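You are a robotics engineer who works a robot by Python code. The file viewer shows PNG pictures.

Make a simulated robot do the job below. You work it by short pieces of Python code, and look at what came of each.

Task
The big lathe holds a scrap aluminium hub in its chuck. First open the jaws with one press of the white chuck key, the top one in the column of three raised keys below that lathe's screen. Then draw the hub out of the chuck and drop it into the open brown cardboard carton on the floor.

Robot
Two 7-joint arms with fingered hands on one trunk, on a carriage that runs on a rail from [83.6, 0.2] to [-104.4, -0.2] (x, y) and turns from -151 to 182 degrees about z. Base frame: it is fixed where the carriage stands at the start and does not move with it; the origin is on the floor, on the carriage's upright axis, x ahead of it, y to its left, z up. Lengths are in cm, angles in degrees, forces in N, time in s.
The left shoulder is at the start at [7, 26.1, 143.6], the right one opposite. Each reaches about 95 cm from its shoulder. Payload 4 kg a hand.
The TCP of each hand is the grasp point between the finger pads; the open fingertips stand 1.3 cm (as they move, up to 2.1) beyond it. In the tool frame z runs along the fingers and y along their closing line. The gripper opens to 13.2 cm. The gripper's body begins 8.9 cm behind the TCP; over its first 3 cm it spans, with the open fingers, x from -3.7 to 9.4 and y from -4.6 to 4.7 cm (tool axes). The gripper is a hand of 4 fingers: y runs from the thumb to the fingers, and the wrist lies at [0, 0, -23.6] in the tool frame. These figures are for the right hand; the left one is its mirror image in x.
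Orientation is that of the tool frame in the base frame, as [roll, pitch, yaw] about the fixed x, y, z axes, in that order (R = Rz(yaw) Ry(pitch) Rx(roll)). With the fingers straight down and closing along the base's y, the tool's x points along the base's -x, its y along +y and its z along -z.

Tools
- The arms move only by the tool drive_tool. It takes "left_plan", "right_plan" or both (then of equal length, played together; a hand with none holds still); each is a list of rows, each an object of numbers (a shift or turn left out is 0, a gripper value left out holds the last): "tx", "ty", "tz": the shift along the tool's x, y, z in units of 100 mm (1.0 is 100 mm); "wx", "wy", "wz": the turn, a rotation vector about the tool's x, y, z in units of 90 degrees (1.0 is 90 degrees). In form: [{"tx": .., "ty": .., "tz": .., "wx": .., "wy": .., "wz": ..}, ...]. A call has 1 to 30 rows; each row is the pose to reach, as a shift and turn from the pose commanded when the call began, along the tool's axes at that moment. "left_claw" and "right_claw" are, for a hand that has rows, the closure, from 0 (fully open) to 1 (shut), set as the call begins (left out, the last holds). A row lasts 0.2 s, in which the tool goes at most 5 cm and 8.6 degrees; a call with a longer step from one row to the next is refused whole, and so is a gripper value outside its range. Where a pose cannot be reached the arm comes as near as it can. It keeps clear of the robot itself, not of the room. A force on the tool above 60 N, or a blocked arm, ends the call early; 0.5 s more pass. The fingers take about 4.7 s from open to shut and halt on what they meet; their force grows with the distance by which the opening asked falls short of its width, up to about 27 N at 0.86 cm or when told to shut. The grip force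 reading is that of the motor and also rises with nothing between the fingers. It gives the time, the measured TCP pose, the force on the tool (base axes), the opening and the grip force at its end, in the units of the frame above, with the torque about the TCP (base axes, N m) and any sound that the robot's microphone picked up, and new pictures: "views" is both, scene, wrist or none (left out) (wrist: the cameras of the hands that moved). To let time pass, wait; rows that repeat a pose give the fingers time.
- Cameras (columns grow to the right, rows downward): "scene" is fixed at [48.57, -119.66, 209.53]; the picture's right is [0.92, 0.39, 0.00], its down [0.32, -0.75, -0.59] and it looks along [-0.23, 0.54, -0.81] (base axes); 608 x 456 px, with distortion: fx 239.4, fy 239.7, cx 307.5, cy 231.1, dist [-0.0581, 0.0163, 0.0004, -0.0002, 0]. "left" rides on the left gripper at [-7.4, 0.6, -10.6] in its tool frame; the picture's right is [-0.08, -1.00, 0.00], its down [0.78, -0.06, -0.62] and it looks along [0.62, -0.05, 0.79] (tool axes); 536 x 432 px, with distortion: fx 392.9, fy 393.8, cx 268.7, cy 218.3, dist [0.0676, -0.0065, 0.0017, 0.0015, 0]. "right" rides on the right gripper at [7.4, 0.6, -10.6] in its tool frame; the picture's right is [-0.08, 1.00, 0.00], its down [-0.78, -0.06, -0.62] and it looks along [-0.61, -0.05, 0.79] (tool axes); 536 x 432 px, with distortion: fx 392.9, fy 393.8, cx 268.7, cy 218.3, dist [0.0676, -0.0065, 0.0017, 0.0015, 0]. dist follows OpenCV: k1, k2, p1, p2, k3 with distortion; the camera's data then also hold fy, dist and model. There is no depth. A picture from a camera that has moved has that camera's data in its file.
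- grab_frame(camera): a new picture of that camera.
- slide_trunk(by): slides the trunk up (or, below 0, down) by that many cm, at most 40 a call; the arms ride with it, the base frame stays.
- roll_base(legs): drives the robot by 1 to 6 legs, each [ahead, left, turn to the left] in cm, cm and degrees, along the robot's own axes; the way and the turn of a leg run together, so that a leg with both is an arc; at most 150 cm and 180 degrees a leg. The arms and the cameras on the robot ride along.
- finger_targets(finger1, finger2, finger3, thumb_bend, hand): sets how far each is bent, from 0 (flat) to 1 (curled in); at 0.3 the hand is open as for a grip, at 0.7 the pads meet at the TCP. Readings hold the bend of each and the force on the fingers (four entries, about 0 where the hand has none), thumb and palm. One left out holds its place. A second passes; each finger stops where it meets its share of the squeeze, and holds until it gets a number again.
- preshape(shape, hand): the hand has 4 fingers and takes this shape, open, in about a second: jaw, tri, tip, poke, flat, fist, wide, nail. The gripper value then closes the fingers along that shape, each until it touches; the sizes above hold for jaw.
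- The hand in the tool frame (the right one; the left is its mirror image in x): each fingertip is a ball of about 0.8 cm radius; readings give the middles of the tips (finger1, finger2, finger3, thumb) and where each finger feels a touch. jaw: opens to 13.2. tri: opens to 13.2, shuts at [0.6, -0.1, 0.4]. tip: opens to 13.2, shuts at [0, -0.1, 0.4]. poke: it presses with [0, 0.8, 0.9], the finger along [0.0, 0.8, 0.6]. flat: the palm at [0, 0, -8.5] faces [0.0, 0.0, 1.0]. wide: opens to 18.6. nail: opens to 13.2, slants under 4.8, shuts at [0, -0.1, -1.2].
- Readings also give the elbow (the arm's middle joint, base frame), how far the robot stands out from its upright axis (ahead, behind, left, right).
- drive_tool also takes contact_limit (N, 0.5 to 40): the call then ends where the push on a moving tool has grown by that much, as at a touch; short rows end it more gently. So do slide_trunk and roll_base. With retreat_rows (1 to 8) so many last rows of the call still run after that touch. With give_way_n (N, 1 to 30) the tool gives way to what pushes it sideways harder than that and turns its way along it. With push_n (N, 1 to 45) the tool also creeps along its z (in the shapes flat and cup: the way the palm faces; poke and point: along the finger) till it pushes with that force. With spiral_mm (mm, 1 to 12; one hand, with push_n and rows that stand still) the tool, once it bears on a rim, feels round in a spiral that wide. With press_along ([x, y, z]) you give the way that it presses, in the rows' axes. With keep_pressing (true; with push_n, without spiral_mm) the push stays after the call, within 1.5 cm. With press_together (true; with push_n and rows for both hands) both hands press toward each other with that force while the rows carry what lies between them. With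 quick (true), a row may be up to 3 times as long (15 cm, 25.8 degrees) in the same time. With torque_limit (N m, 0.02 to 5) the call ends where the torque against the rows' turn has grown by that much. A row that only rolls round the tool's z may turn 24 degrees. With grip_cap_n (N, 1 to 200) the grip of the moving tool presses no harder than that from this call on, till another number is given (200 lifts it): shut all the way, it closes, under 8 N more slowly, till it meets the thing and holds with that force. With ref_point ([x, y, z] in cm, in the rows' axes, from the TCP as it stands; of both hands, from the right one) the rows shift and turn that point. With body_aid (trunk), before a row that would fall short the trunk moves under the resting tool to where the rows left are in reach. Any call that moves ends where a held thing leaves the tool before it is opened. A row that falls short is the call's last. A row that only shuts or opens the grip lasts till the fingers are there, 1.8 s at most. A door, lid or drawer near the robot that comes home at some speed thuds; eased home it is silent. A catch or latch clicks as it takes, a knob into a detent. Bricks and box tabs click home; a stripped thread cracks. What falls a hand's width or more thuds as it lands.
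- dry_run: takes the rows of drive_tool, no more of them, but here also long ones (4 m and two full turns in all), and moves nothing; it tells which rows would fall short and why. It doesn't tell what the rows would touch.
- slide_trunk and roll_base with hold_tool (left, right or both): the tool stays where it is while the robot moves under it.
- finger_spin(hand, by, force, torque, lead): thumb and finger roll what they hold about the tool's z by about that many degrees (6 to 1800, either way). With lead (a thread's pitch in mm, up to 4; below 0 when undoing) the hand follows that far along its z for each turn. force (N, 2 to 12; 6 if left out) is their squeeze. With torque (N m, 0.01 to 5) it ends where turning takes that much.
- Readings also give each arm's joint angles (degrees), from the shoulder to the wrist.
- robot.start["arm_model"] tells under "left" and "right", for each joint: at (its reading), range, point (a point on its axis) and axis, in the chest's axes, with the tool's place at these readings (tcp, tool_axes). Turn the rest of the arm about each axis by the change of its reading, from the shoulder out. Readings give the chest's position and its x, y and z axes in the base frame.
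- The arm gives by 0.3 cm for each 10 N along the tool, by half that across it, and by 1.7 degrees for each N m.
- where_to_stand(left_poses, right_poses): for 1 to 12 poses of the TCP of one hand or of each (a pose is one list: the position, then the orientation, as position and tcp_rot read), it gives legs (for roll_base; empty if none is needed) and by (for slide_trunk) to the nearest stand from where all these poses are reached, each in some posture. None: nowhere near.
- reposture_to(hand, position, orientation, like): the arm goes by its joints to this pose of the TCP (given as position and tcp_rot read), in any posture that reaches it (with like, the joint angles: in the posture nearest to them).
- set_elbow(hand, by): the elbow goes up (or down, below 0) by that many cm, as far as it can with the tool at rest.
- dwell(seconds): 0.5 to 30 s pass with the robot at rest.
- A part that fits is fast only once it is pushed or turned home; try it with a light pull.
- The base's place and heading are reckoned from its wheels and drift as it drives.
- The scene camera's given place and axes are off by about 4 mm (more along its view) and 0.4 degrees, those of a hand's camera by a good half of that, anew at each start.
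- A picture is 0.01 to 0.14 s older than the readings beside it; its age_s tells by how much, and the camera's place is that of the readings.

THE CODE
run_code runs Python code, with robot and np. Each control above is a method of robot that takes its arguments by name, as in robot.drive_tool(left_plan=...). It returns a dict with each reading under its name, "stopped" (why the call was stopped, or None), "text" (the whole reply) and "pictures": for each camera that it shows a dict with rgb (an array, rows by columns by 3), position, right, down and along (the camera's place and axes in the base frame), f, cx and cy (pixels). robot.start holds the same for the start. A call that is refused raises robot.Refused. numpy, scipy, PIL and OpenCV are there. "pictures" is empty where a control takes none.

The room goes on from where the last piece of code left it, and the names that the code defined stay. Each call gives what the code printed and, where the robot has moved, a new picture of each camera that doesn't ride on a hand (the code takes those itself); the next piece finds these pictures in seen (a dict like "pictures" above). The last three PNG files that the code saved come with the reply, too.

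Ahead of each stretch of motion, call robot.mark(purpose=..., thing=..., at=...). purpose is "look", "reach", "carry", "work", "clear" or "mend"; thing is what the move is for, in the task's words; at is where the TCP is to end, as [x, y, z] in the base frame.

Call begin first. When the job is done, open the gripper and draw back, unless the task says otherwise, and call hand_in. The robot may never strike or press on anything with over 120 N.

Request:
begin()

```text
The code runs in /workdir/runs/start0.
clock: 0.0
left_position: [44.91, 16.36, 93.7]
left_tcp_rot: [-179.9, -0.1, -179.9]
left_force: [-0.2, 0.2, 0.6]
left_ft_torque: [0.01, -0.02, -0.01]
left_finger_gap: 13.17
left_grasp_force: 0.2
left_shape: jaw
left_bend: [0.3, 0.3, 0.3, 0.3]
left_finger forces: [0.0, 0.0, 0.0, 0.0, 0.0, 0.2]
left_fingertips: [[-2.29, 7.42, 0.51], [-0.08, 7.45, 0.48], [2.33, 7.4, 0.48], [0.06, -7.58, 0.37]]
left_joint angles: [4.5, -9.3, -18.0, 106.2, -8.0, -113.1, 105.6]
left_elbow: [13.19, 18.97, 107.17]
right_position: [47.84, 7.84, 149.9]
right_tcp_rot: [180.0, 0.0, 180.0]
right_force: [-0.6, 0.1, -0.1]
right_ft_torque: [0.02, 0.0, -0.02]
right_finger_gap: 13.19
right_grasp_force: 0.0
right_shape: jaw
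right_bend: [0.3, 0.3, 0.3, 0.3]
right_finger forces: [0.0, 0.0, 0.1, 0.0, 0.0, 0.0]
right_fingertips: [[2.3, 7.42, 0.58], [-0.02, 7.44, 0.5], [-2.32, 7.4, 0.53], [-0.02, -7.57, 0.41]]
right_joint angles: [117.0, 0.3, -71.6, 83.5, 116.4, -109.4, 2.4]
right_elbow: [39.9, -23.28, 161.53]
trunk travel left (down, up): [-91.3, 2.7]
robot x, y, heading: [0.02, 0.25, 0.2]
stands out: [104.6, 125.4, 32.7, 32.6]
chest position: [-0.05, 0.01, 143.61]
chest axes: [[1.0, 0.0, 0.0], [0.0, 1.0, 0.0], [0.0, 0.0, 1.0]]
at 0 s; pictures: scene
```

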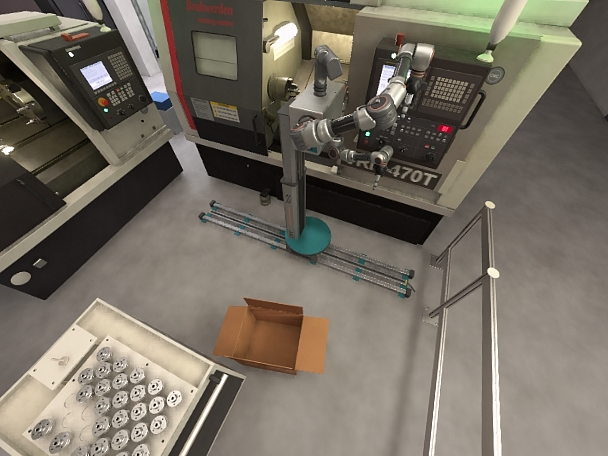

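```python
from PIL import Image
import json
print(robot.start.keys())
print(robot.start['text'])
print(robot.start['arm_model'])
def save(p,name,scale=2,crop=None):
    im=Image.fromarray(p['rgb'])
    if crop: im=im.crop(crop)
    im=im.resize((int(im.width*scale),int(im.height*scale)),Image.LANCZOS); im.save(name)
s=robot.grab_frame(camera='scene')['pictures']['scene']
l=robot.grab_frame(camera='left')['pictures']['left']
r=robot.grab_frame(camera='right')['pictures']['right']
for p in (s,l,r): print({k:v for k,v in p.items() if k!='rgb'})
save(s,'s.png',4,(230,0,530,270)); save(l,'l.png');save(r,'r.png')
```

```text
dict_keys(['stopped', 'text', 'clock', 'left_position', 'left_tcp_rot', 'left_force', 'left_ft_torque', 'left_finger_gap', 'left_grasp_force', 'left_shape', 'left_bend', 'left_finger forces', 'left_fingertips', 'left_joint angles', 'left_elbow', 'right_position', 'right_tcp_rot', 'right_force', 'right_ft_torque', 'right_finger_gap', 'right_grasp_force', 'right_shape', 'right_bend', 'right_finger forces', 'right_fingertips', 'right_joint angles', 'right_elbow', 'trunk travel left (down, up)', 'robot x, y, heading', 'stands out', 'chest position', 'chest axes', 'pictures', 'arm_model'])
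clock: 0.0
left_position: [44.91, 16.36, 93.7]
left_tcp_rot: [-179.9, -0.1, -179.9]
left_force: [-0.2, 0.2, 0.6]
left_ft_torque: [0.01, -0.02, -0.01]
left_finger_gap: 13.17
left_grasp_force: 0.2
left_shape: jaw
left_bend: [0.3, 0.3, 0.3, 0.3]
left_finger forces: [0.0, 0.0, 0.0, 0.0, 0.0, 0.2]
left_fingertips: [[-2.29, 7.42, 0.51], [-0.08, 7.45, 0.48], [2.33, 7.4, 0.48], [0.06, -7.58, 0.37]]
left_joint angles: [4.5, -9.3, -18.0, 106.2, -8.0, -113.1, 105.6]
left_elbow: [13.19, 18.97, 107.17]
right_position: [47.84, 7.84, 149.9]
right_tcp_rot: [180.0, 0.0, 180.0]
right_force: [-0.6, 0.1, -0.1]
right_ft_torque: [0.02, 0.0, -0.02]
right_finger_gap: 13.19
right_grasp_force: 0.0
right_shape: jaw
right_bend: [0.3, 0.3, 0.3, 0.3]
right_finger forces: [0.0, 0.0, 0.1, 0.0, 0.0, 0.0]
right_fingertips: [[2.3, 7.42, 0.58], [-0.02, 7.44, 0.5], [-2.32, 7.4, 0.53], [-0.02, -7.57, 0.41]]
right_joint angles: [117.0, 0.3, -71.6, 83.5, 116.4, -109.4, 2.4]
right_elbow: [39.9, -23.28, 161.53]
trunk travel left (down, up): [-91.3, 2.7]
robot x, y, heading: [0.02, 0.25, 0.2]
stands out: [104.6, 125.4, 32.7, 32.6]
chest position: [-0.05, 0.01, 143.61]
chest axes: [[1.0, 0.0, 0.0], [0.0, 1.0, 0.0], [0.0, 0.0, 1.0]]
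{'left': {'at': [4.46, -9.28, -18.0, 106.17, -8.04, -113.15, 105.64], 'range': [[-66.0, 170.0], [-23.0, 147.0], [-147.0, 147.0], [2.0, 144.0], [-164.0, 164.0], [-115.0, 115.0], [-172.0, 172.0]], 'point': [[7.0, 18.79, 0.0], [7.0, 26.1, 0.0], [7.86, 24.3, -11.0], [12.82, 19.14, -36.27], [23.24, 15.76, -34.97], [44.88, 16.43, -26.15], [44.88, 16.43, -31.65]], 'axis': [[0.0, -1.0, 0.0], [0.997, 0.0, 0.0778], [-0.0768, 0.1612, 0.9839], [-0.3201, -0.9386, 0.1288], [-0.8856, 0.2481, -0.3927], [-0.2698, -0.9629, 0.0001], [0.0004, 0.0, 1.0]], 'slides': [False, False, False, False, False, False, False], 'tcp': [44.87, 16.43, -49.78], 'tool_axes': [[-1.0, 0.0002, 0.0004], [0.0002, 1.0, 0.0], [-0.0004, 0.0, -1.0]]}, 'right': {'at': [116.99, 0.26, -71.6, 83.55, 116.38, -109.39, 2.35], 'range': [[-66.0, 170.0], [-23.0, 147.0], [-147.0, 147.0], [2.0, 144.0], [-164.0, 164.0], [-115.0, 115.0], [-172.0, 172.0]], 'point': [[7.0, -18.8, 0.0], [7.0, -26.11, 0.0], [16.96, -26.16, 5.07], [39.76, -23.3, 17.8], [42.18, -13.69, 22.62], [47.79, 7.75, 30.09], [47.79, 7.75, 24.59]], 'axis': [[0.0, -1.0, 0.0], [0.4539, 0.0, -0.8911], [0.8911, -0.0045, 0.4539], [-0.4319, -0.3156, 0.8449], [-0.0384, 0.9424, 0.3324], [0.9992, 0.0406, 0.0001], [0.0001, 0.0005, -1.0]], 'slides': [False, False, False, False, False, False, False], 'tcp': [47.79, 7.76, 6.46], 'tool_axes': [[-1.0, 0.0004, -0.0001], [0.0004, 1.0, 0.0005], [0.0001, 0.0005, -1.0]]}}
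{'position': array([  48.57, -119.66,  209.53]), 'right': array([0.9196, 0.3928, 0.    ]), 'down': array([ 0.3184, -0.7455, -0.5856]), 'along': array([-0.23  ,  0.5385, -0.8106]), 'f': 239.4, 'cx': 307.5, 'cy': 231.1, 'fy': 239.7, 'dist': array([-0.0581,  0.0163,  0.0004, -0.0002,  0.    ]), 'model': 'radial', 'age_s': 0.115}
{'position': array([ 52.32,  16.94, 104.41]), 'right': array([ 7.810e-02, -9.969e-01,  6.000e-04]), 'down': array([-0.7841, -0.061 ,  0.6176]), 'along': array([-0.6157, -0.0487, -0.7866]), 'f': 392.9, 'cx': 268.7, 'cy': 218.3, 'fy': 393.8, 'dist': array([ 0.0676, -0.0065,  0.0017,  0.0015,  0.    ]), 'model': 'radial', 'age_s': 0.118}
{'position': array([ 40.44,   8.3 , 160.65]), 'right': array([ 0.0784,  0.997 , -0.001 ]), 'down': array([ 0.7845, -0.0612,  0.6172]), 'along': array([ 0.6152, -0.0492, -0.7868]), 'f': 392.9, 'cx': 268.7, 'cy': 218.3, 'fy': 393.8, 'dist': array([ 0.0676, -0.0065,  0.0017,  0.0015,  0.    ]), 'model': 'radial', 'age_s': 0.111}
at 0 s; pictures: s.png, l.png, r.png
```

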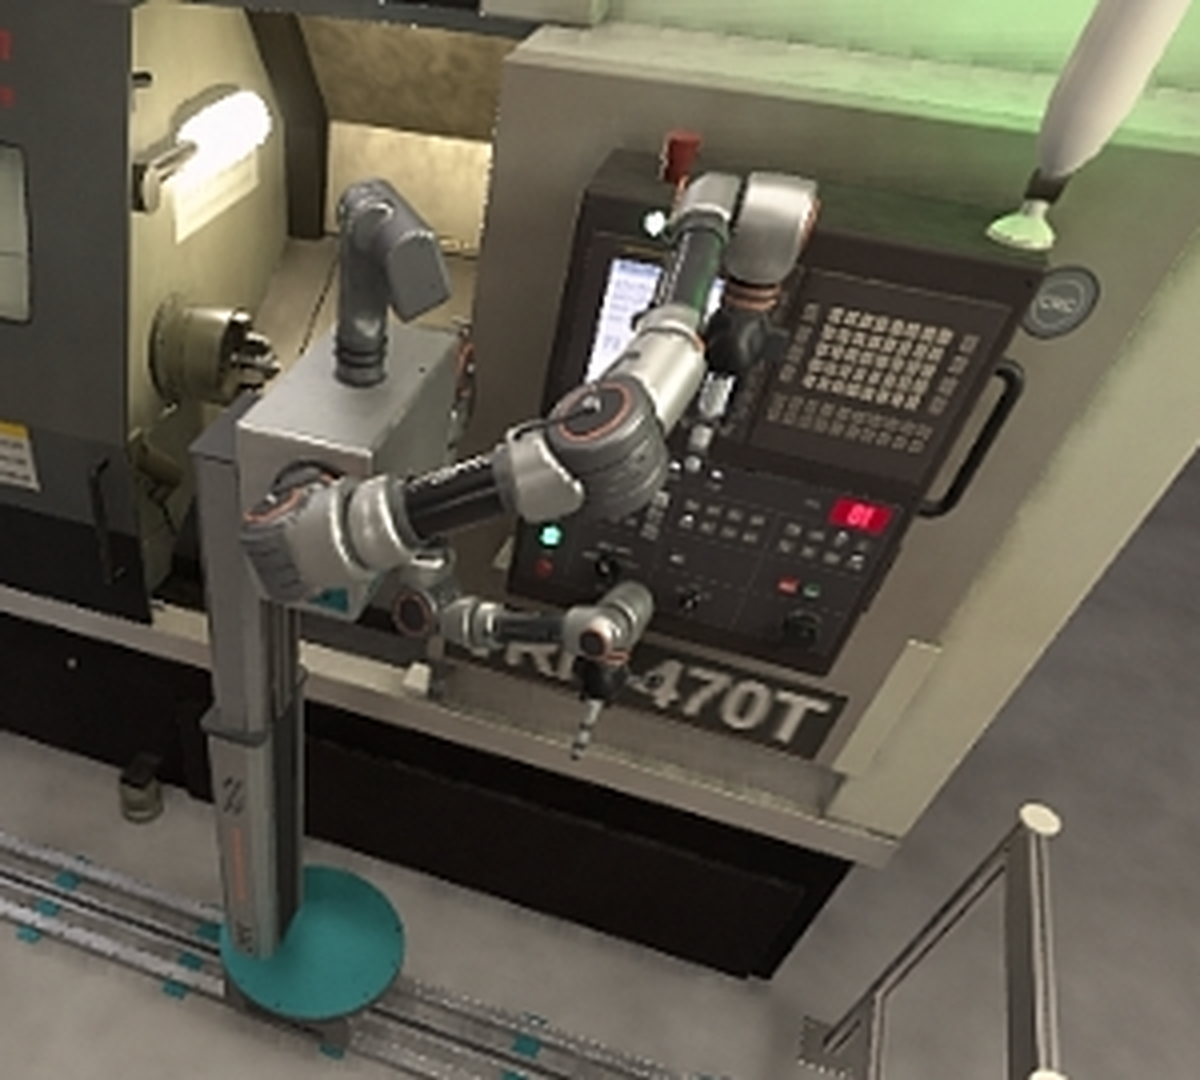

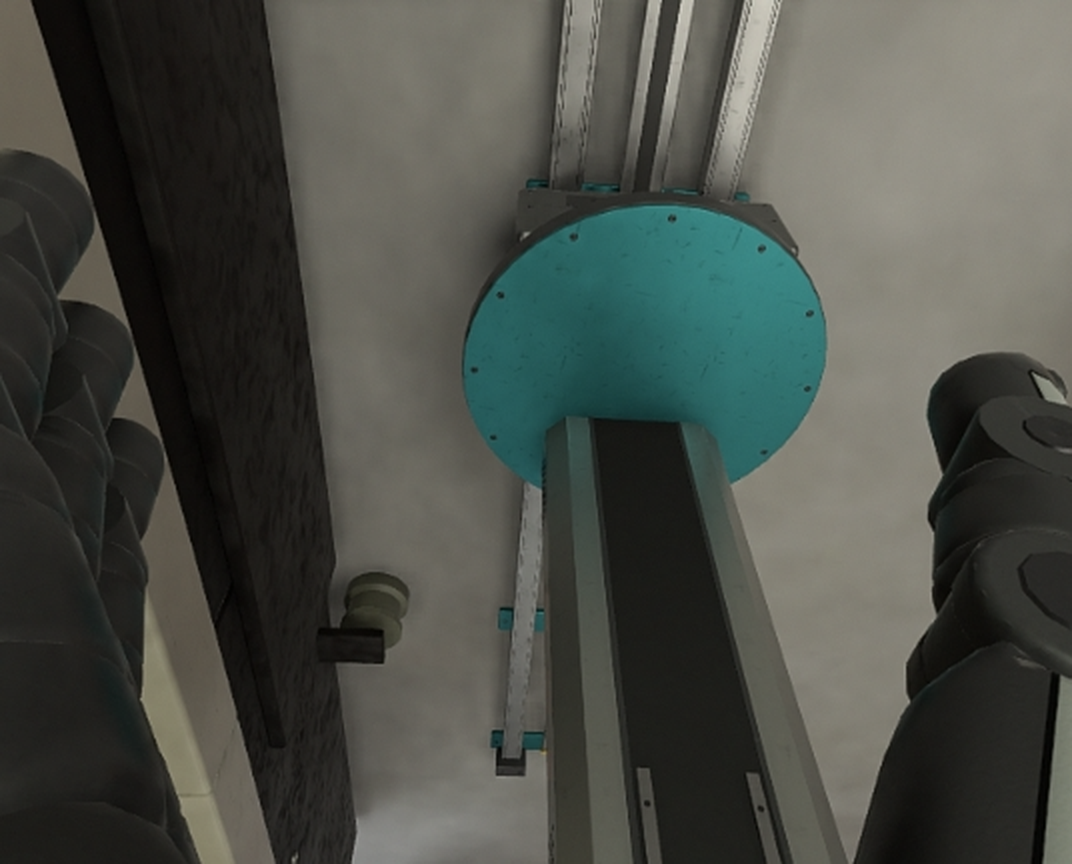

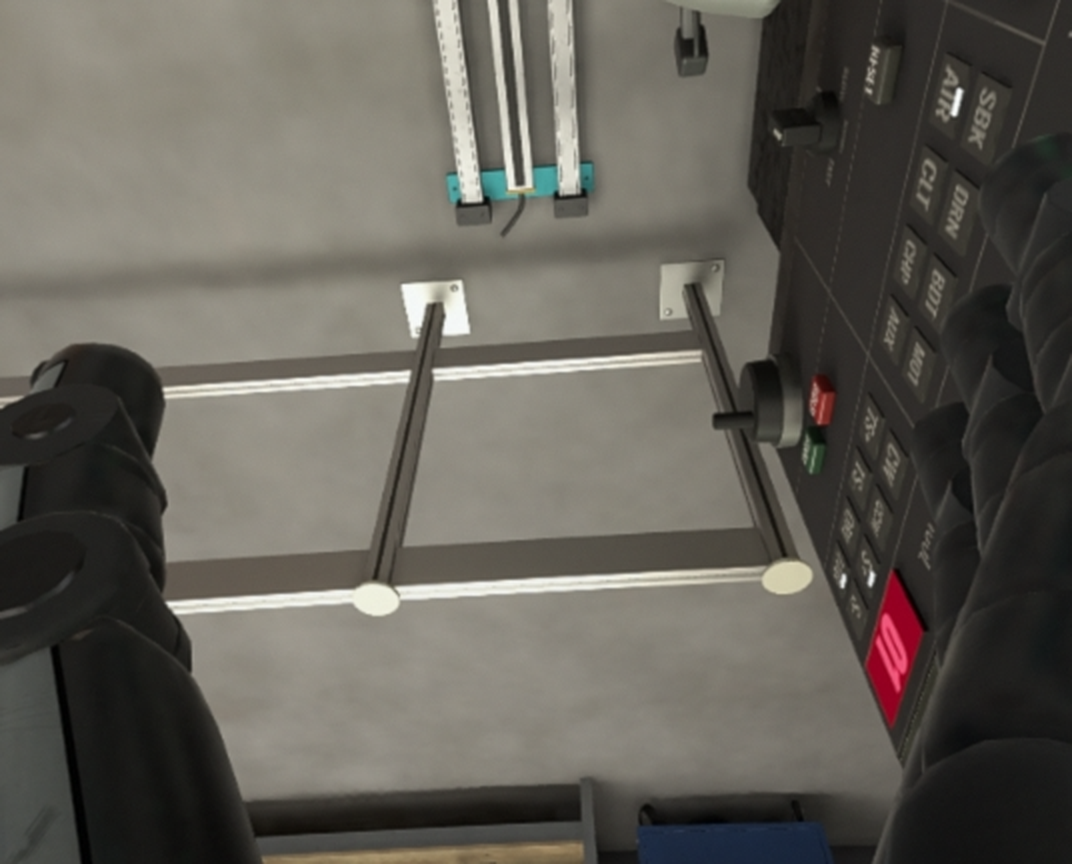

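```python
import cv2
from scipy.spatial.transform import Rotation as Rot
np.set_printoptions(precision=2,suppress=True,linewidth=160)
def K(p): return np.array([[p['f'],0,p['cx']],[0,p['fy'],p['cy']],[0,0,1]])
def ray(p,u,v):
    n=cv2.undistortPointsIter(np.array([[[u,v]]],float),K(p),np.array(p['dist']),None,None,(3,100,1e-9))[0,0]
    d=n[0]*np.array(p['right'])+n[1]*np.array(p['down'])+np.array(p['along'])
    return np.array(p['position']),d/np.linalg.norm(d)
def proj(p,X):
    X=np.atleast_2d(np.array(X,float))-p['position']
    c=np.stack([X@p['right'],X@p['down'],X@p['along']],1)
    return cv2.projectPoints(c,np.zeros(3),np.zeros(3),K(p),np.array(p['dist']))[0][:,0]
def tri(*obs):
    A=np.zeros((3,3));b=np.zeros(3);R=[]
    for p,u,v in obs:
        o,d=ray(p,u,v);M=np.eye(3)-np.outer(d,d);A+=M;b+=M@o;R.append((o,M))
    X=np.linalg.solve(A,b)
    return X,[round(float(np.linalg.norm(M@(X-o))),2) for o,M in R]
def onpl(p,u,v,ax,val):
    o,d=ray(p,u,v);return o+d*(val-o[ax])/d[ax]
def onplane(p,u,v,P,n):
    o,d=ray(p,u,v);return o+d*((P-o)@n)/(d@n)
s0,l0,r0=s,l,r
def S(u,v): return (s0,230+(u+.5)/4-.5,(v+.5)/4-.5)
def H(p,u,v): return (p,(u+.5)/2-.5,(v+.5)/2-.5)
print('01',tri(S(861,516),H(r0,895,647)))
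print('red',tri(S(789,585),H(r0,818,400)))
print('green',tri(S(812,590),H(r0,812,450)))
print('reset',tri(S(677,560),H(r0,878,72)))
print('knob',tri(S(688,602),H(r0,790,127)))
print('ATR',tri(S(688,519),H(r0,957,101)))
print('post',tri(S(1040,820),H(r0,787,576)))
for nm,(u,v) in dict(a=(248,306),b=(302,317),c=(296,371),d=(233,357),fl1=(229,306),fl2=(214,353),fr1=(328,319),fr2=(324,373),ft1=(244,297),ft2=(302,306)).items():
    print(nm,[onpl(s0,u,v,2,z) for z in (0,20,30)])
save(s0,'s.png',7,(195,280,345,390))
save(s0,'s2.png',10,(350,90,440,170))
save(s0,'s3.png',10,(245,55,335,135))
```

```text
01 (array([ 70.81,  21.75, 138.35]), [0.05, 0.05])
red (array([ 65.78,  21.09, 126.28]), [0.15, 0.15])
green (array([ 69.11,  21.18, 126.36]), [0.18, 0.18])
reset (array([ 49.49,  21.13, 125.97]), [0.47, 0.47])
knob (array([ 53.07,  19.44, 120.6 ]), [0.45, 0.45])
ATR (array([ 48.99,  21.45, 132.49]), [0.34, 0.34])
post (array([124.69,  35.64,  86.2 ]), [0.59, 0.59])
a [array([-27.27, -76.47,   0.  ]), array([-20.03, -80.6 ,  20.  ]), array([-16.41, -82.66,  30.  ])]
b [array([ 20.61, -66.27,   0.  ]), array([ 23.28, -71.36,  20.  ]), array([ 24.61, -73.91,  30.  ])]
c [array([  33.07, -105.86,    0.  ]), array([  34.55, -107.18,   20.  ]), array([  35.29, -107.84,   30.  ])]
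d [array([ -16.9 , -116.93,    0.  ]), array([ -10.65, -117.19,   20.  ]), array([  -7.53, -117.33,   30.  ])]
fl1 [array([-42.83, -83.3 ,   0.  ]), array([-34.11, -86.77,  20.  ]), array([-29.75, -88.5 ,  30.  ])]
fl2 [array([ -32.53, -120.69,    0.  ]), array([ -24.79, -120.59,   20.  ]), array([ -20.92, -120.54,   30.  ])]
fr1 [array([ 41.85, -59.08,   0.  ]), array([ 42.49, -64.86,  20.  ]), array([ 42.81, -67.75,  30.  ])]
fr2 [array([ 53.38, -98.69,   0.  ]), array([  52.92, -100.69,   20.  ]), array([  52.69, -101.69,   30.  ])]
ft1 [array([-34.92, -70.78,   0.  ]), array([-26.95, -75.45,  20.  ]), array([-22.96, -77.78,  30.  ])]
ft2 [array([ 16.71, -57.45,   0.  ]), array([ 19.75, -63.39,  20.  ]), array([ 21.27, -66.36,  30.  ])]
at 0 s; pictures: s.png, s2.png, s3.png
```

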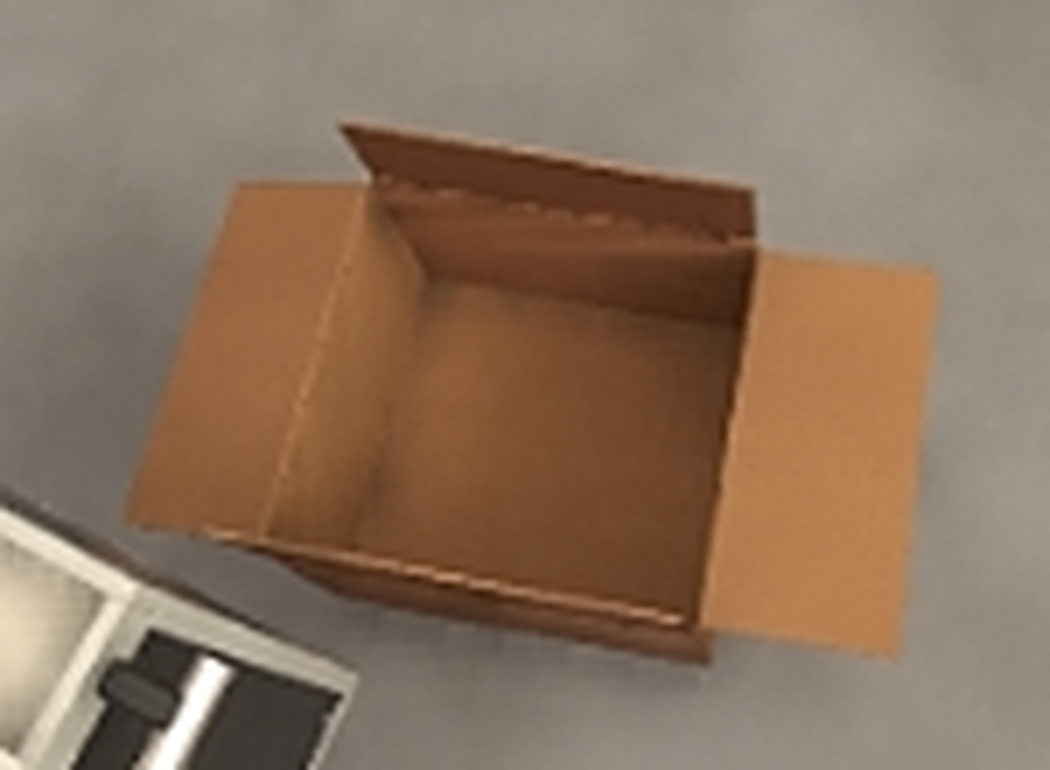

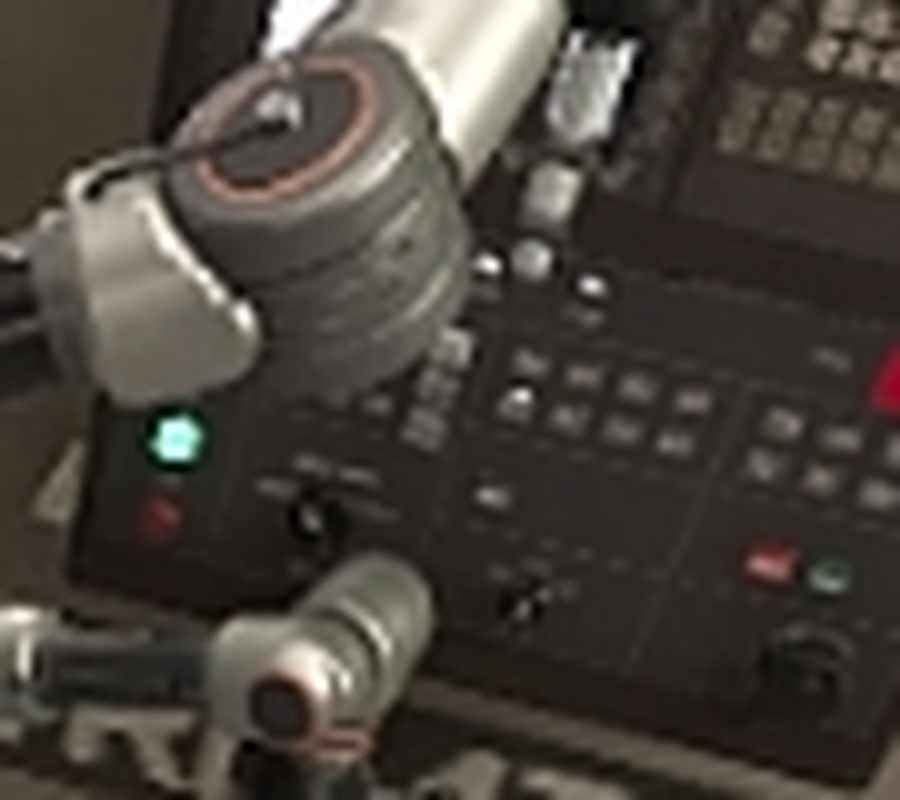

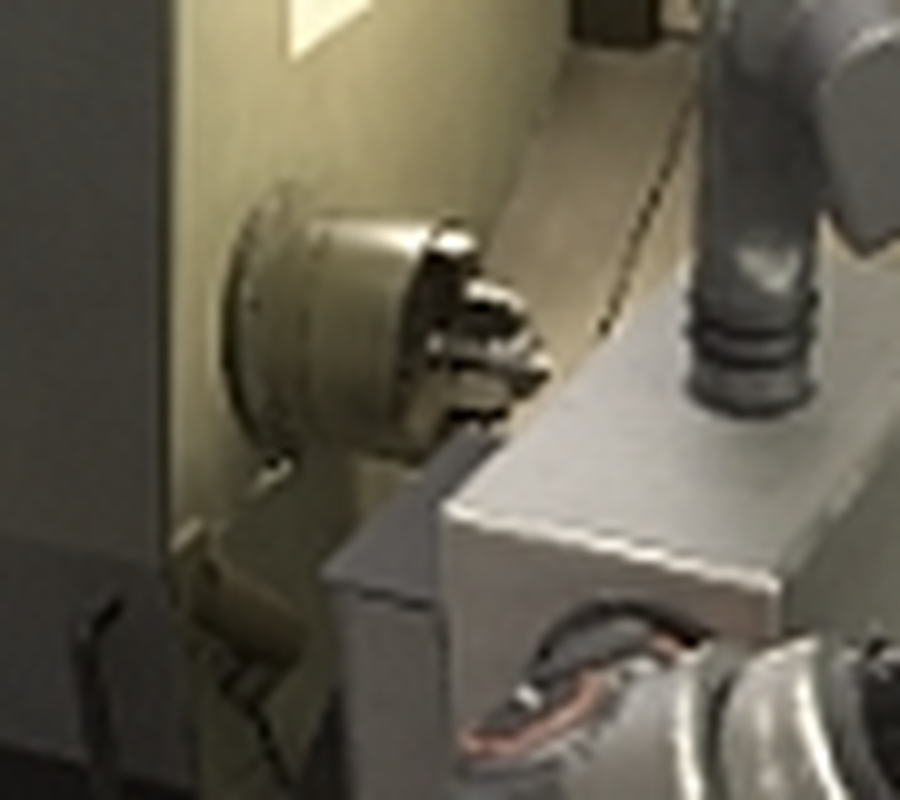

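```python
def S2(u,v): return (s0,350+(u+.5)/10-.5,90+(v+.5)/10-.5)
for nm,uv in dict(key=(452,347),k2=(437,390),k3=(425,430),green=(177,438),red=(158,520),knob1=(315,520),bl=(70,580),br=(870,795)).items():
    print(nm,onpl(*S2(*uv),1,21.0))
for nm,uv in dict(tl=(585,195),tr=(1048,275)).items(): print(nm,onpl(*S(*uv),1,21.7))
print('base corner',onpl(*S(770,978),2,0),onpl(*S(0,745),2,0),onpl(*H(l0,265,0),2,0),onpl(*H(l0,335,560),2,0))
print('foot',tri(S(140,800),H(l0,378,600)))
# panel top back-left corner: same x,z as front-left
tl=onpl(*S(585,195),1,21.7)
print('back',onpl(*S(618,148),0,tl[0]),onpl(*S(618,148),2,tl[2]))
for y in (32,35,38,41):
    print(y,'opening right top',onpl(*S(508,62),1,y),'right bottom',onpl(*S(435,690),1,y),'door edge top',onpl(*S(133,10),1,y),'door bottom',onpl(*S(150,620),1,y),'sill',onpl(*S(895,845),1,y))
def S3(u,v): return (s0,245+(u+.5)/10-.5,55+(v+.5)/10-.5)
for y in (50,55,60,65,70,75,80): print(y,onpl(*S3(510,355),1,y))
def SC(u,v): return (s0,195+(u+.5)/7-.5,280+(v+.5)/7-.5)
print('carton floor',onpl(*SC(428,277),2,0.5),onpl(*SC(708,665),2,0),onpl(*SC(338,597),2,0))
for z in (20,24,26,28,30): print(z,[onpl(*SC(*uv),2,z) for uv in ((370,182),(757,245),(700,628),(262,540))])
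save(s0,'s.png',5,(160,0,380,220))
```

```text
key [ 44.02  21.   134.67]
k2 [ 43.91  21.   131.89]
k3 [ 43.91  21.   129.27]
green [ 29.39  21.   124.99]
red [ 29.3   21.   119.08]
knob1 [ 39.    21.   121.73]
bl [ 24.37  21.   113.15]
br [ 76.9   21.   112.58]
tl [ 24.76  21.7  169.91]
tr [ 77.63  21.7  169.41]
base corner [106.67  51.42   0.  ] [-128.87   45.62    0.  ] [32.16 47.01 -0.  ] [-62.1   46.84   0.  ]
foot (array([-74.69,  40.14,   0.38]), [1.53, 1.53])
back [ 24.76  40.81 170.37] [ 24.49  42.68 169.91]
32 opening right top [ 10.48  32.   179.69] right bottom [11.42 32.   79.02] door edge top [-42.8   32.   181.18] door bottom [-55.59  32.    76.88] sill [104.91  32.    73.49]
35 opening right top [  9.73  35.   179.1 ] right bottom [10.68 35.   76.44] door edge top [-44.61  35.   180.62] door bottom [-57.65  35.    74.25] sill [106.03  35.    70.8 ]
38 opening right top [  8.97  38.   178.51] right bottom [ 9.95 38.   73.85] door edge top [-46.42  38.   180.06] door bottom [-59.71  38.    71.63] sill [107.14  38.    68.1 ]
41 opening right top [  8.22  41.   177.92] right bottom [ 9.21 41.   71.27] door edge top [-48.22  41.   179.5 ] door bottom [-61.77  41.    69.  ] sill [108.26  41.    65.41]
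50 [-33.6  50.  128.9]
55 [-36.02  55.   126.52]
60 [-38.44  60.   124.14]
65 [-40.86  65.   121.77]
70 [-43.29  70.   119.39]
75 [-45.71  75.   117.02]
80 [-48.13  80.   114.64]
carton floor [-15.04 -83.82   0.5 ] [  33.88 -108.16    0.  ] [  -6.76 -118.58    0.  ]
20 [array([-20.63, -80.48,  20.  ]), array([ 23.03, -69.42,  20.  ]), array([  33.19, -106.6 ,   20.  ]), array([ -11.42, -117.33,   20.  ])]
24 [array([-19.17, -81.31,  24.  ]), array([ 23.57, -70.48,  24.  ]), array([  33.51, -106.88,   24.  ]), array([ -10.15, -117.38,   24.  ])]
26 [array([-18.44, -81.72,  26.  ]), array([ 23.84, -71.01,  26.  ]), array([  33.68, -107.02,   26.  ]), array([  -9.52, -117.4 ,   26.  ])]
28 [array([-17.71, -82.13,  28.  ]), array([ 24.11, -71.54,  28.  ]), array([  33.84, -107.16,   28.  ]), array([  -8.88, -117.43,   28.  ])]
30 [array([-16.98, -82.55,  30.  ]), array([ 24.38, -72.07,  30.  ]), array([  34.  , -107.29,   30.  ]), array([  -8.25, -117.45,   30.  ])]
at 0 s; pictures: s.png
```

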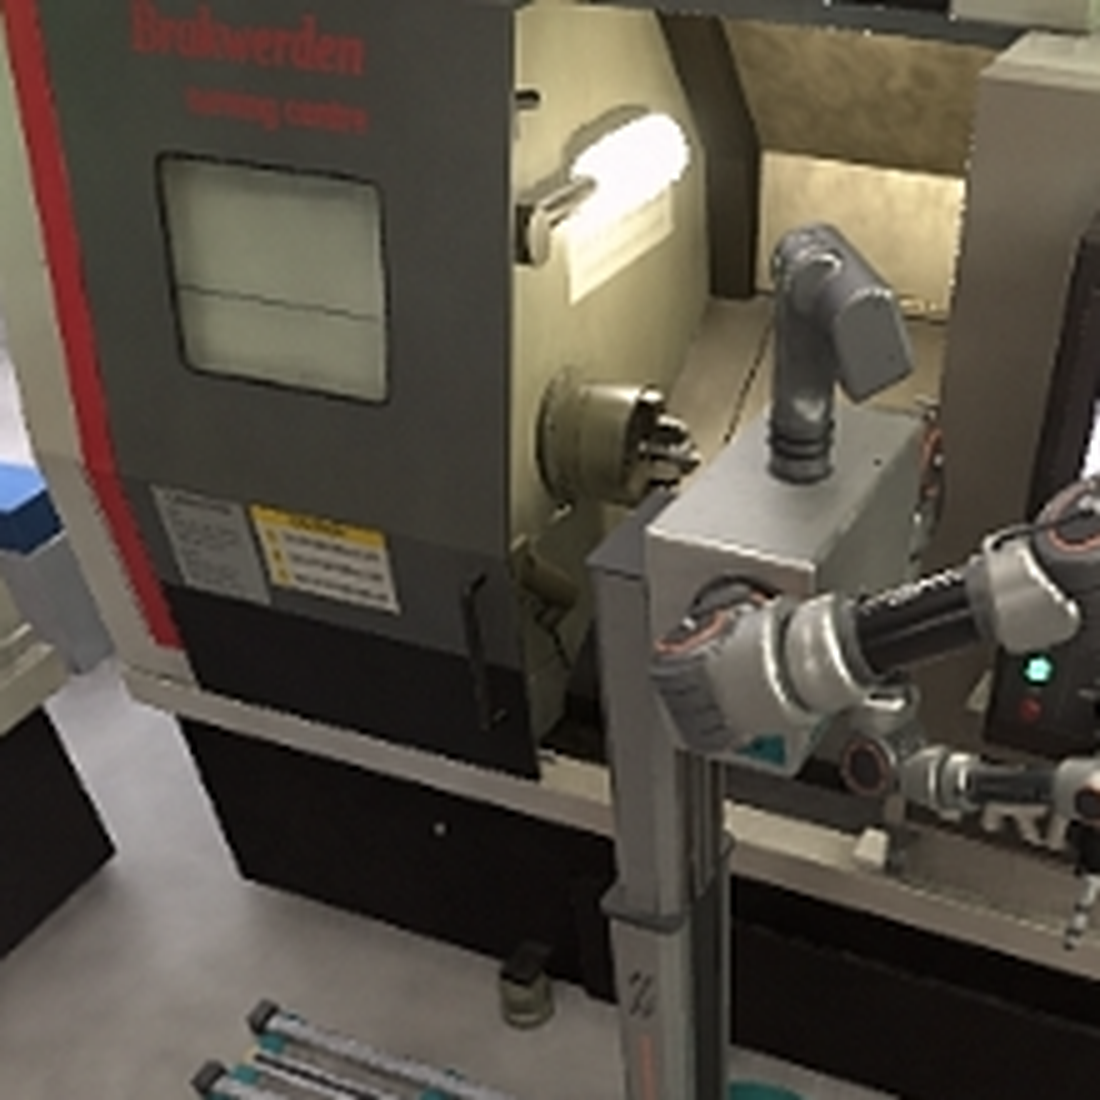

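```python
from scipy.spatial.transform import Slerp
from scipy.optimize import least_squares
AM=robot.start['arm_model']
st=robot.start
def Rof(e): return Rot.from_euler('xyz',e,degrees=True).as_matrix()
def Eof(R): return Rot.from_matrix(R).as_euler('xyz',degrees=True)
def fk(h,q,base=(0,0,0),cz=143.61):
    m=AM[h];R=np.eye(3);t=np.zeros(3);pts=[];axs=[]
    for i in range(7):
        p=R@np.array(m['point'][i])+t;a=R@np.array(m['axis'][i]);a/=np.linalg.norm(a);pts.append(p);axs.append(a)
        Q=Rot.from_rotvec(a*np.radians(q[i]-m['at'][i])).as_matrix()
        R=Q@R;t=Q@(t-p)+p
    B=Rof([0,0,base[2]]);o=np.array([base[0],base[1],cz])
    return B@(R@np.array(m['tcp'])+t)+o,B@R@np.array(m['tool_axes']).T,np.array(pts)@B.T+o,np.array(axs)@B.T
def ik(h,P,Rt,q0,base=(0,0,0),cz=143.61,w=0.01):
    rg=np.array(AM[h]['range']);q0=np.clip(q0,rg[:,0]+1e-3,rg[:,1]-1e-3)
    def f(q):
        p,R,_,_=fk(h,q,base,cz)
        return np.r_[p-P,30*Rot.from_matrix(R@Rt.T).as_rotvec(),w*(q-q0)]
    so=least_squares(f,q0,bounds=(rg[:,0],rg[:,1]),max_nfev=60)
    return so.x,np.linalg.norm(so.fun[:6])
def frame(z,y=None,x=None):
    z=np.array(z,float);z/=np.linalg.norm(z)
    if y is not None:
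        y=np.array(y,float);y-=z*(y@z);y/=np.linalg.norm(y);x=np.cross(y,z)
    else:
        x=np.array(x,float);x-=z*(x@z);x/=np.linalg.norm(x);y=np.cross(z,x)
    return np.stack([x,y,z],1)
def pose(h,s=None):
    s=s or st
    return np.array(s[h+'_position'],float),Rof(s[h+'_tcp_rot'])
def row(P0,R0,P,R):
    t=R0.T@(np.array(P)-P0)/10;w=Rot.from_matrix(R0.T@R).as_rotvec()/(np.pi/2)
    return dict(zip(('tx','ty','tz','wx','wy','wz'),map(float,np.r_[t,w])))
def line(P0,R0,P1,R1,ds=3.0,da=6.0,n=None):
    P1=np.array(P1,float);rv=Rot.from_matrix(R0.T@R1).as_rotvec()
    n=n or max(1,int(np.ceil(max(np.linalg.norm(P1-P0)/ds,np.degrees(np.linalg.norm(rv))/da))))
    return [(P0+(P1-P0)*k/n,R0@Rot.from_rotvec(rv*k/n).as_matrix()) for k in range(1,n+1)]
def rows(P0,R0,path): return [row(P0,R0,P,R) for P,R in path]
P0,R0=pose('right')
for tilt in (37,50,65,80):
    a=np.radians(tilt);R1=frame([0,np.sin(a),-np.cos(a)],x=[-1,0,0])
    pa=line(P0,R0,[44,13,135.3],R1)
    print(tilt,robot.dry_run(right_plan=rows(P0,R0,pa))['text'])
    q=np.array(st['right_joint angles'])
    for P,R in pa: q,e=ik('right',P,R,q)
    print(q,e,fk('right',q)[2][[3,5]])
```

```text
37 every row is in reach
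right fingertips at the last pose, as now bent (base frame): [[41.7, 19.1, 139.5], [44.0, 19.1, 139.5], [46.3, 19.1, 139.5], [44.0, 7.2, 130.6]]
[ 90.08  17.19 -73.34 121.82  88.94 -68.44  16.44] 0.004239262275769734 [[ 43.48 -34.25 144.56]
 [ 44.    -1.22 154.18]]
50 every row is in reach
right fingertips at the last pose, as now bent (base frame): [[41.7, 18.1, 140.8], [44.0, 18.1, 140.8], [46.3, 18.1, 140.8], [44.0, 8.4, 129.4]]
[ 81.44  22.45 -71.27 127.23  80.52 -58.52  15.65] 0.004301303159823335 [[ 42.32 -37.59 139.32]
 [ 44.01  -5.1  150.49]]
65 every row is in reach
right fingertips at the last pose, as now bent (base frame): [[41.7, 16.5, 141.9], [44.0, 16.5, 141.9], [46.3, 16.5, 141.9], [44.0, 10.1, 128.5]]
[ 69.78  26.54 -68.65 130.89  71.36 -46.6   12.65] 0.00415838082841313 [[ 39.9  -40.14 132.71]
 [ 44.01  -8.41 145.29]]
80 every row is in reach
right fingertips at the last pose, as now bent (base frame): [[41.7, 14.7, 142.6], [44.0, 14.7, 142.6], [46.3, 14.7, 142.6], [44.0, 12.0, 128.0]]
[ 57.84  28.28 -66.08 131.67  65.83 -33.53   6.27] 0.0028645838912904273 [[ 36.6  -41.24 126.5 ]
 [ 44.   -10.27 139.41]]
at 0 s; pictures: scene
```

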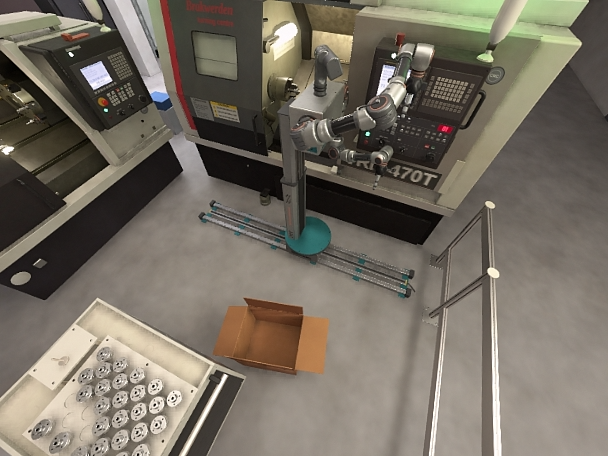

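```python
robot.mark(purpose='reach',thing='white chuck key',at=[44,14,135.3])
st=robot.preshape(shape='poke',hand='right')
print(st['text'])
def grab(c): return robot.grab_frame(camera=c)['pictures'][c]
r1=grab('right');save(r1,'r.png')
```

```text
clock: 1.6
left_position: [44.91, 16.36, 93.7]
left_tcp_rot: [-179.9, -0.1, -179.9]
left_force: [-0.5, 0.2, -0.1]
left_ft_torque: [0.02, -0.01, -0.02]
left_finger_gap: 13.17
left_grasp_force: 0.0
left_shape: jaw
left_bend: [0.3, 0.3, 0.3, 0.3]
left_finger forces: [0.0, 0.0, 0.1, 0.0, 0.0, 0.1]
left_fingertips: [[-2.29, 7.42, 0.51], [-0.08, 7.45, 0.48], [2.33, 7.4, 0.48], [0.06, -7.58, 0.37]]
left_joint angles: [4.5, -9.3, -18.0, 106.2, -8.0, -113.1, 105.6]
left_elbow: [13.19, 18.97, 107.17]
right_position: [47.84, 7.84, 149.91]
right_tcp_rot: [180.0, 0.0, 180.0]
right_force: [-0.5, 0.9, 1.0]
right_ft_torque: [-0.04, 0.0, -0.04]
right_finger_gap: 0.0
right_grasp_force: 0.0
right_shape: poke
right_bend: [0.81, 0.77, 0.81, 0.9]
right_finger forces: [0.0, 0.0, 0.0, 0.1, 0.1, 0.0]
right_fingertips: [[2.34, 0.93, -3.12], [-0.04, 1.28, -2.78], [-2.37, 0.96, -3.12], [0.01, 0.23, 0.33]]
right_joint angles: [117.0, 0.3, -71.6, 83.5, 116.4, -109.4, 2.4]
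right_elbow: [39.9, -23.28, 161.53]
trunk travel left (down, up): [-91.3, 2.7]
robot x, y, heading: [0.02, 0.25, 0.2]
stands out: [104.6, 125.4, 32.7, 32.6]
chest position: [-0.05, 0.01, 143.61]
chest axes: [[1.0, 0.0, 0.0], [0.0, 1.0, 0.0], [0.0, 0.0, 1.0]]
at 2 s; pictures: scene, r.png
```

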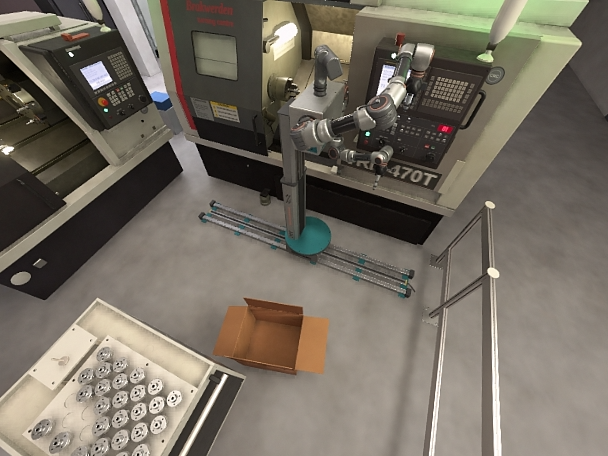

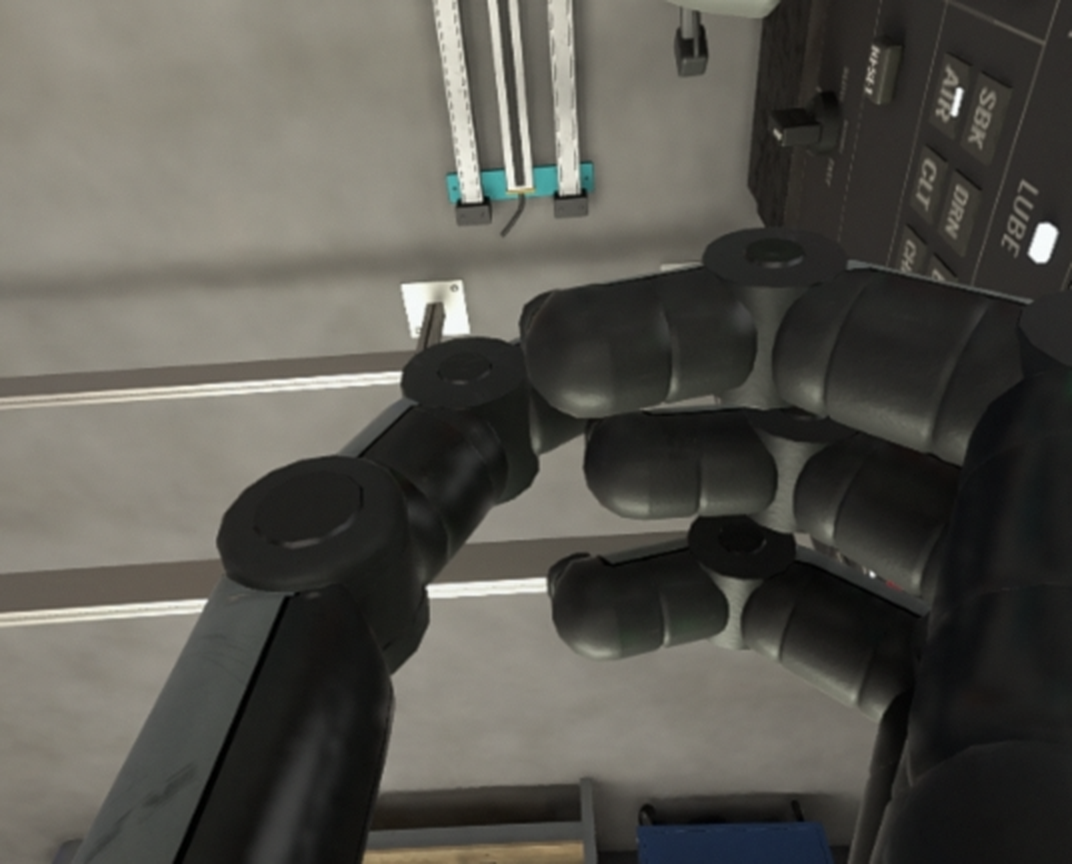

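```python
def brief(s,h):
    print('stopped:',s['stopped'],'t',s['clock'])
    for k in ('position','tcp_rot','force','ft_torque','finger_gap','grasp_force','finger forces','joint angles','elbow'): print(' ',k,s.get(h+'_'+k))
    print(' base',s['robot x, y, heading'],'chest',s['chest position'])
    known=set(robot.start.keys())
    print({k:v for k,v in s.items() if k not in known})
a=np.radians(70);Rk=frame([0,np.sin(a),-np.cos(a)],x=[-1,0,0])
P0,R0=pose('right')
pa=line(P0,R0,[44,14,134.6],Rk)
robot.mark(purpose='reach',thing='white chuck key',at=[44,14,134.6])
st=robot.drive_tool(right_plan=rows(P0,R0,pa))
brief(st,'right');print(st['left_position'])
r2=grab('right');save(r2,'r.png');s2=grab('scene');save(s2,'s.png',8,(340,60,470,170))
```

```text
stopped: None t 4.5
  position [43.94, 13.87, 134.76]
  tcp_rot [110.0, 0.0, -179.9]
  force [0.4, -0.1, 0.2]
  ft_torque [-0.04, -0.01, -0.03]
  finger_gap 0.0
  grasp_force 0.0
  finger forces [0.0, 0.1, 0.1, 0.0, 0.1, 0.0]
  joint angles [68.8, 27.4, -72.4, 130.6, 67.0, -38.4, 13.3]
  elbow [39.86, -40.5, 131.92]
 base [0.02, 0.25, 0.2] chest [-0.04, -0.02, 143.57]
{"right joints allow a turn about the tool's z of": [180.0, -330.0]}
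[44.92, 16.34, 93.7]
at 4 s; pictures: scene, r.png, s.png
```

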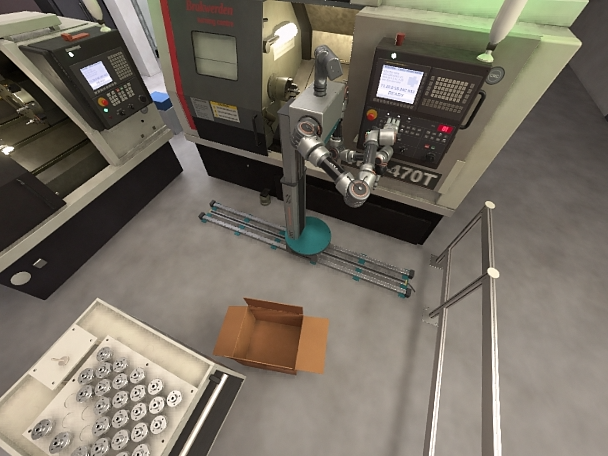

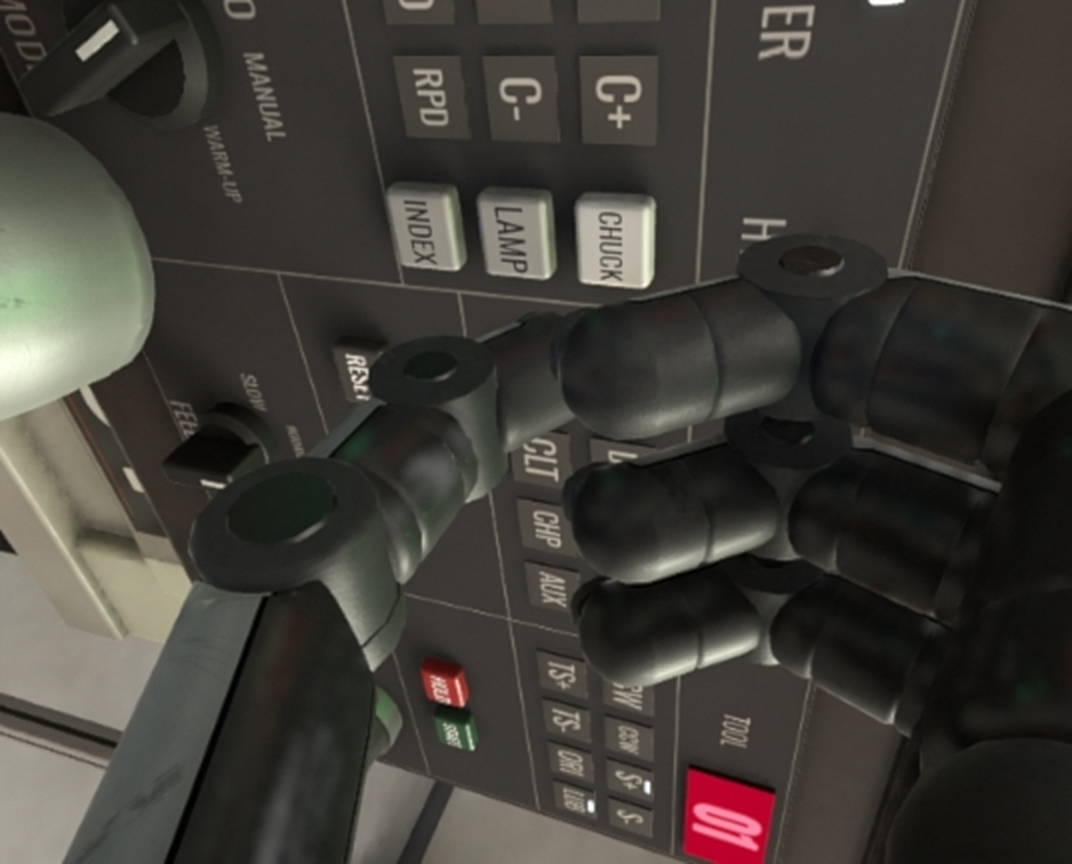

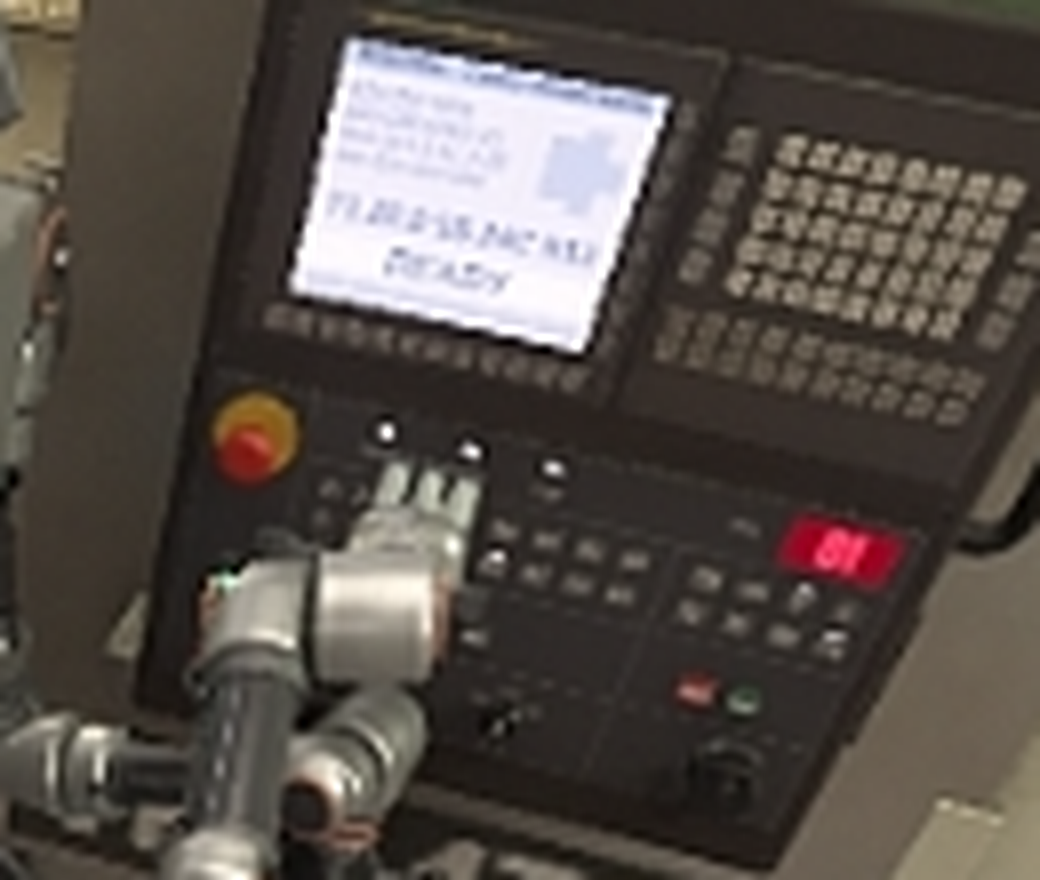

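```python
print('CLT',tri(H(r0,929,178),H(r2,541,459)))
print('CHP',tri(H(r0,908,261),H(r2,547,528)))
print('AUX',tri(H(r0,893,330),H(r2,553,588)))
print('TS+',tri(H(r0,872,421),H(r2,562,675)))
print('01',tri(H(r0,895,647),H(r2,727,823)))
print('reset',tri(H(r0,876,72),H(r2,357,375)))
print('lamp',tri(H(r0,871,579),H(r2,647,787)))
print('key',tri(S2(452,347),H(r2,613,245)))
for y in (20.6,20.9,21.2,21.5): print(onpl(*H(r2,613,245),1,y),[onpl(*H(r2,*uv),1,y) for uv in ((578,203),(650,205),(648,287),(580,284))])
save(r2,'r.png',6,(170,60,370,220))
```

```text
CLT (array([ 52.38,  21.79, 131.35]), [0.05, 0.05])
CHP (array([ 55.65,  21.86, 131.27]), [0.04, 0.04])
AUX (array([ 58.81,  21.93, 131.25]), [0.05, 0.05])
TS+ (array([ 63.61,  21.79, 131.38]), [0.08, 0.08])
01 (array([ 70.91,  21.74, 138.35]), [0.05, 0.05])
reset (array([ 50.07,  21.48, 125.34]), [0.08, 0.08])
lamp (array([ 70.36,  21.84, 134.87]), [0.0, 0.0])
key (array([ 44.17,  20.55, 134.53]), [0.36, 0.36])
[ 44.41  20.6  134.17] [array([ 43.46,  20.6 , 133.36]), array([ 43.41,  20.6 , 135.03]), array([ 45.4 ,  20.6 , 135.02]), array([ 45.5 ,  20.6 , 133.32])]
[ 44.55  20.9  134.08] [array([ 43.59,  20.9 , 133.26]), array([ 43.53,  20.9 , 134.96]), array([ 45.56,  20.9 , 134.94]), array([ 45.66,  20.9 , 133.22])]
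[ 44.7  21.2 134. ] [array([ 43.71,  21.2 , 133.16]), array([ 43.65,  21.2 , 134.89]), array([ 45.72,  21.2 , 134.87]), array([ 45.82,  21.2 , 133.12])]
[ 44.84  21.5  133.91] [array([ 43.84,  21.5 , 133.05]), array([ 43.78,  21.5 , 134.82]), array([ 45.89,  21.5 , 134.8 ]), array([ 45.98,  21.5 , 133.01])]
at 4 s; pictures: r.png
```

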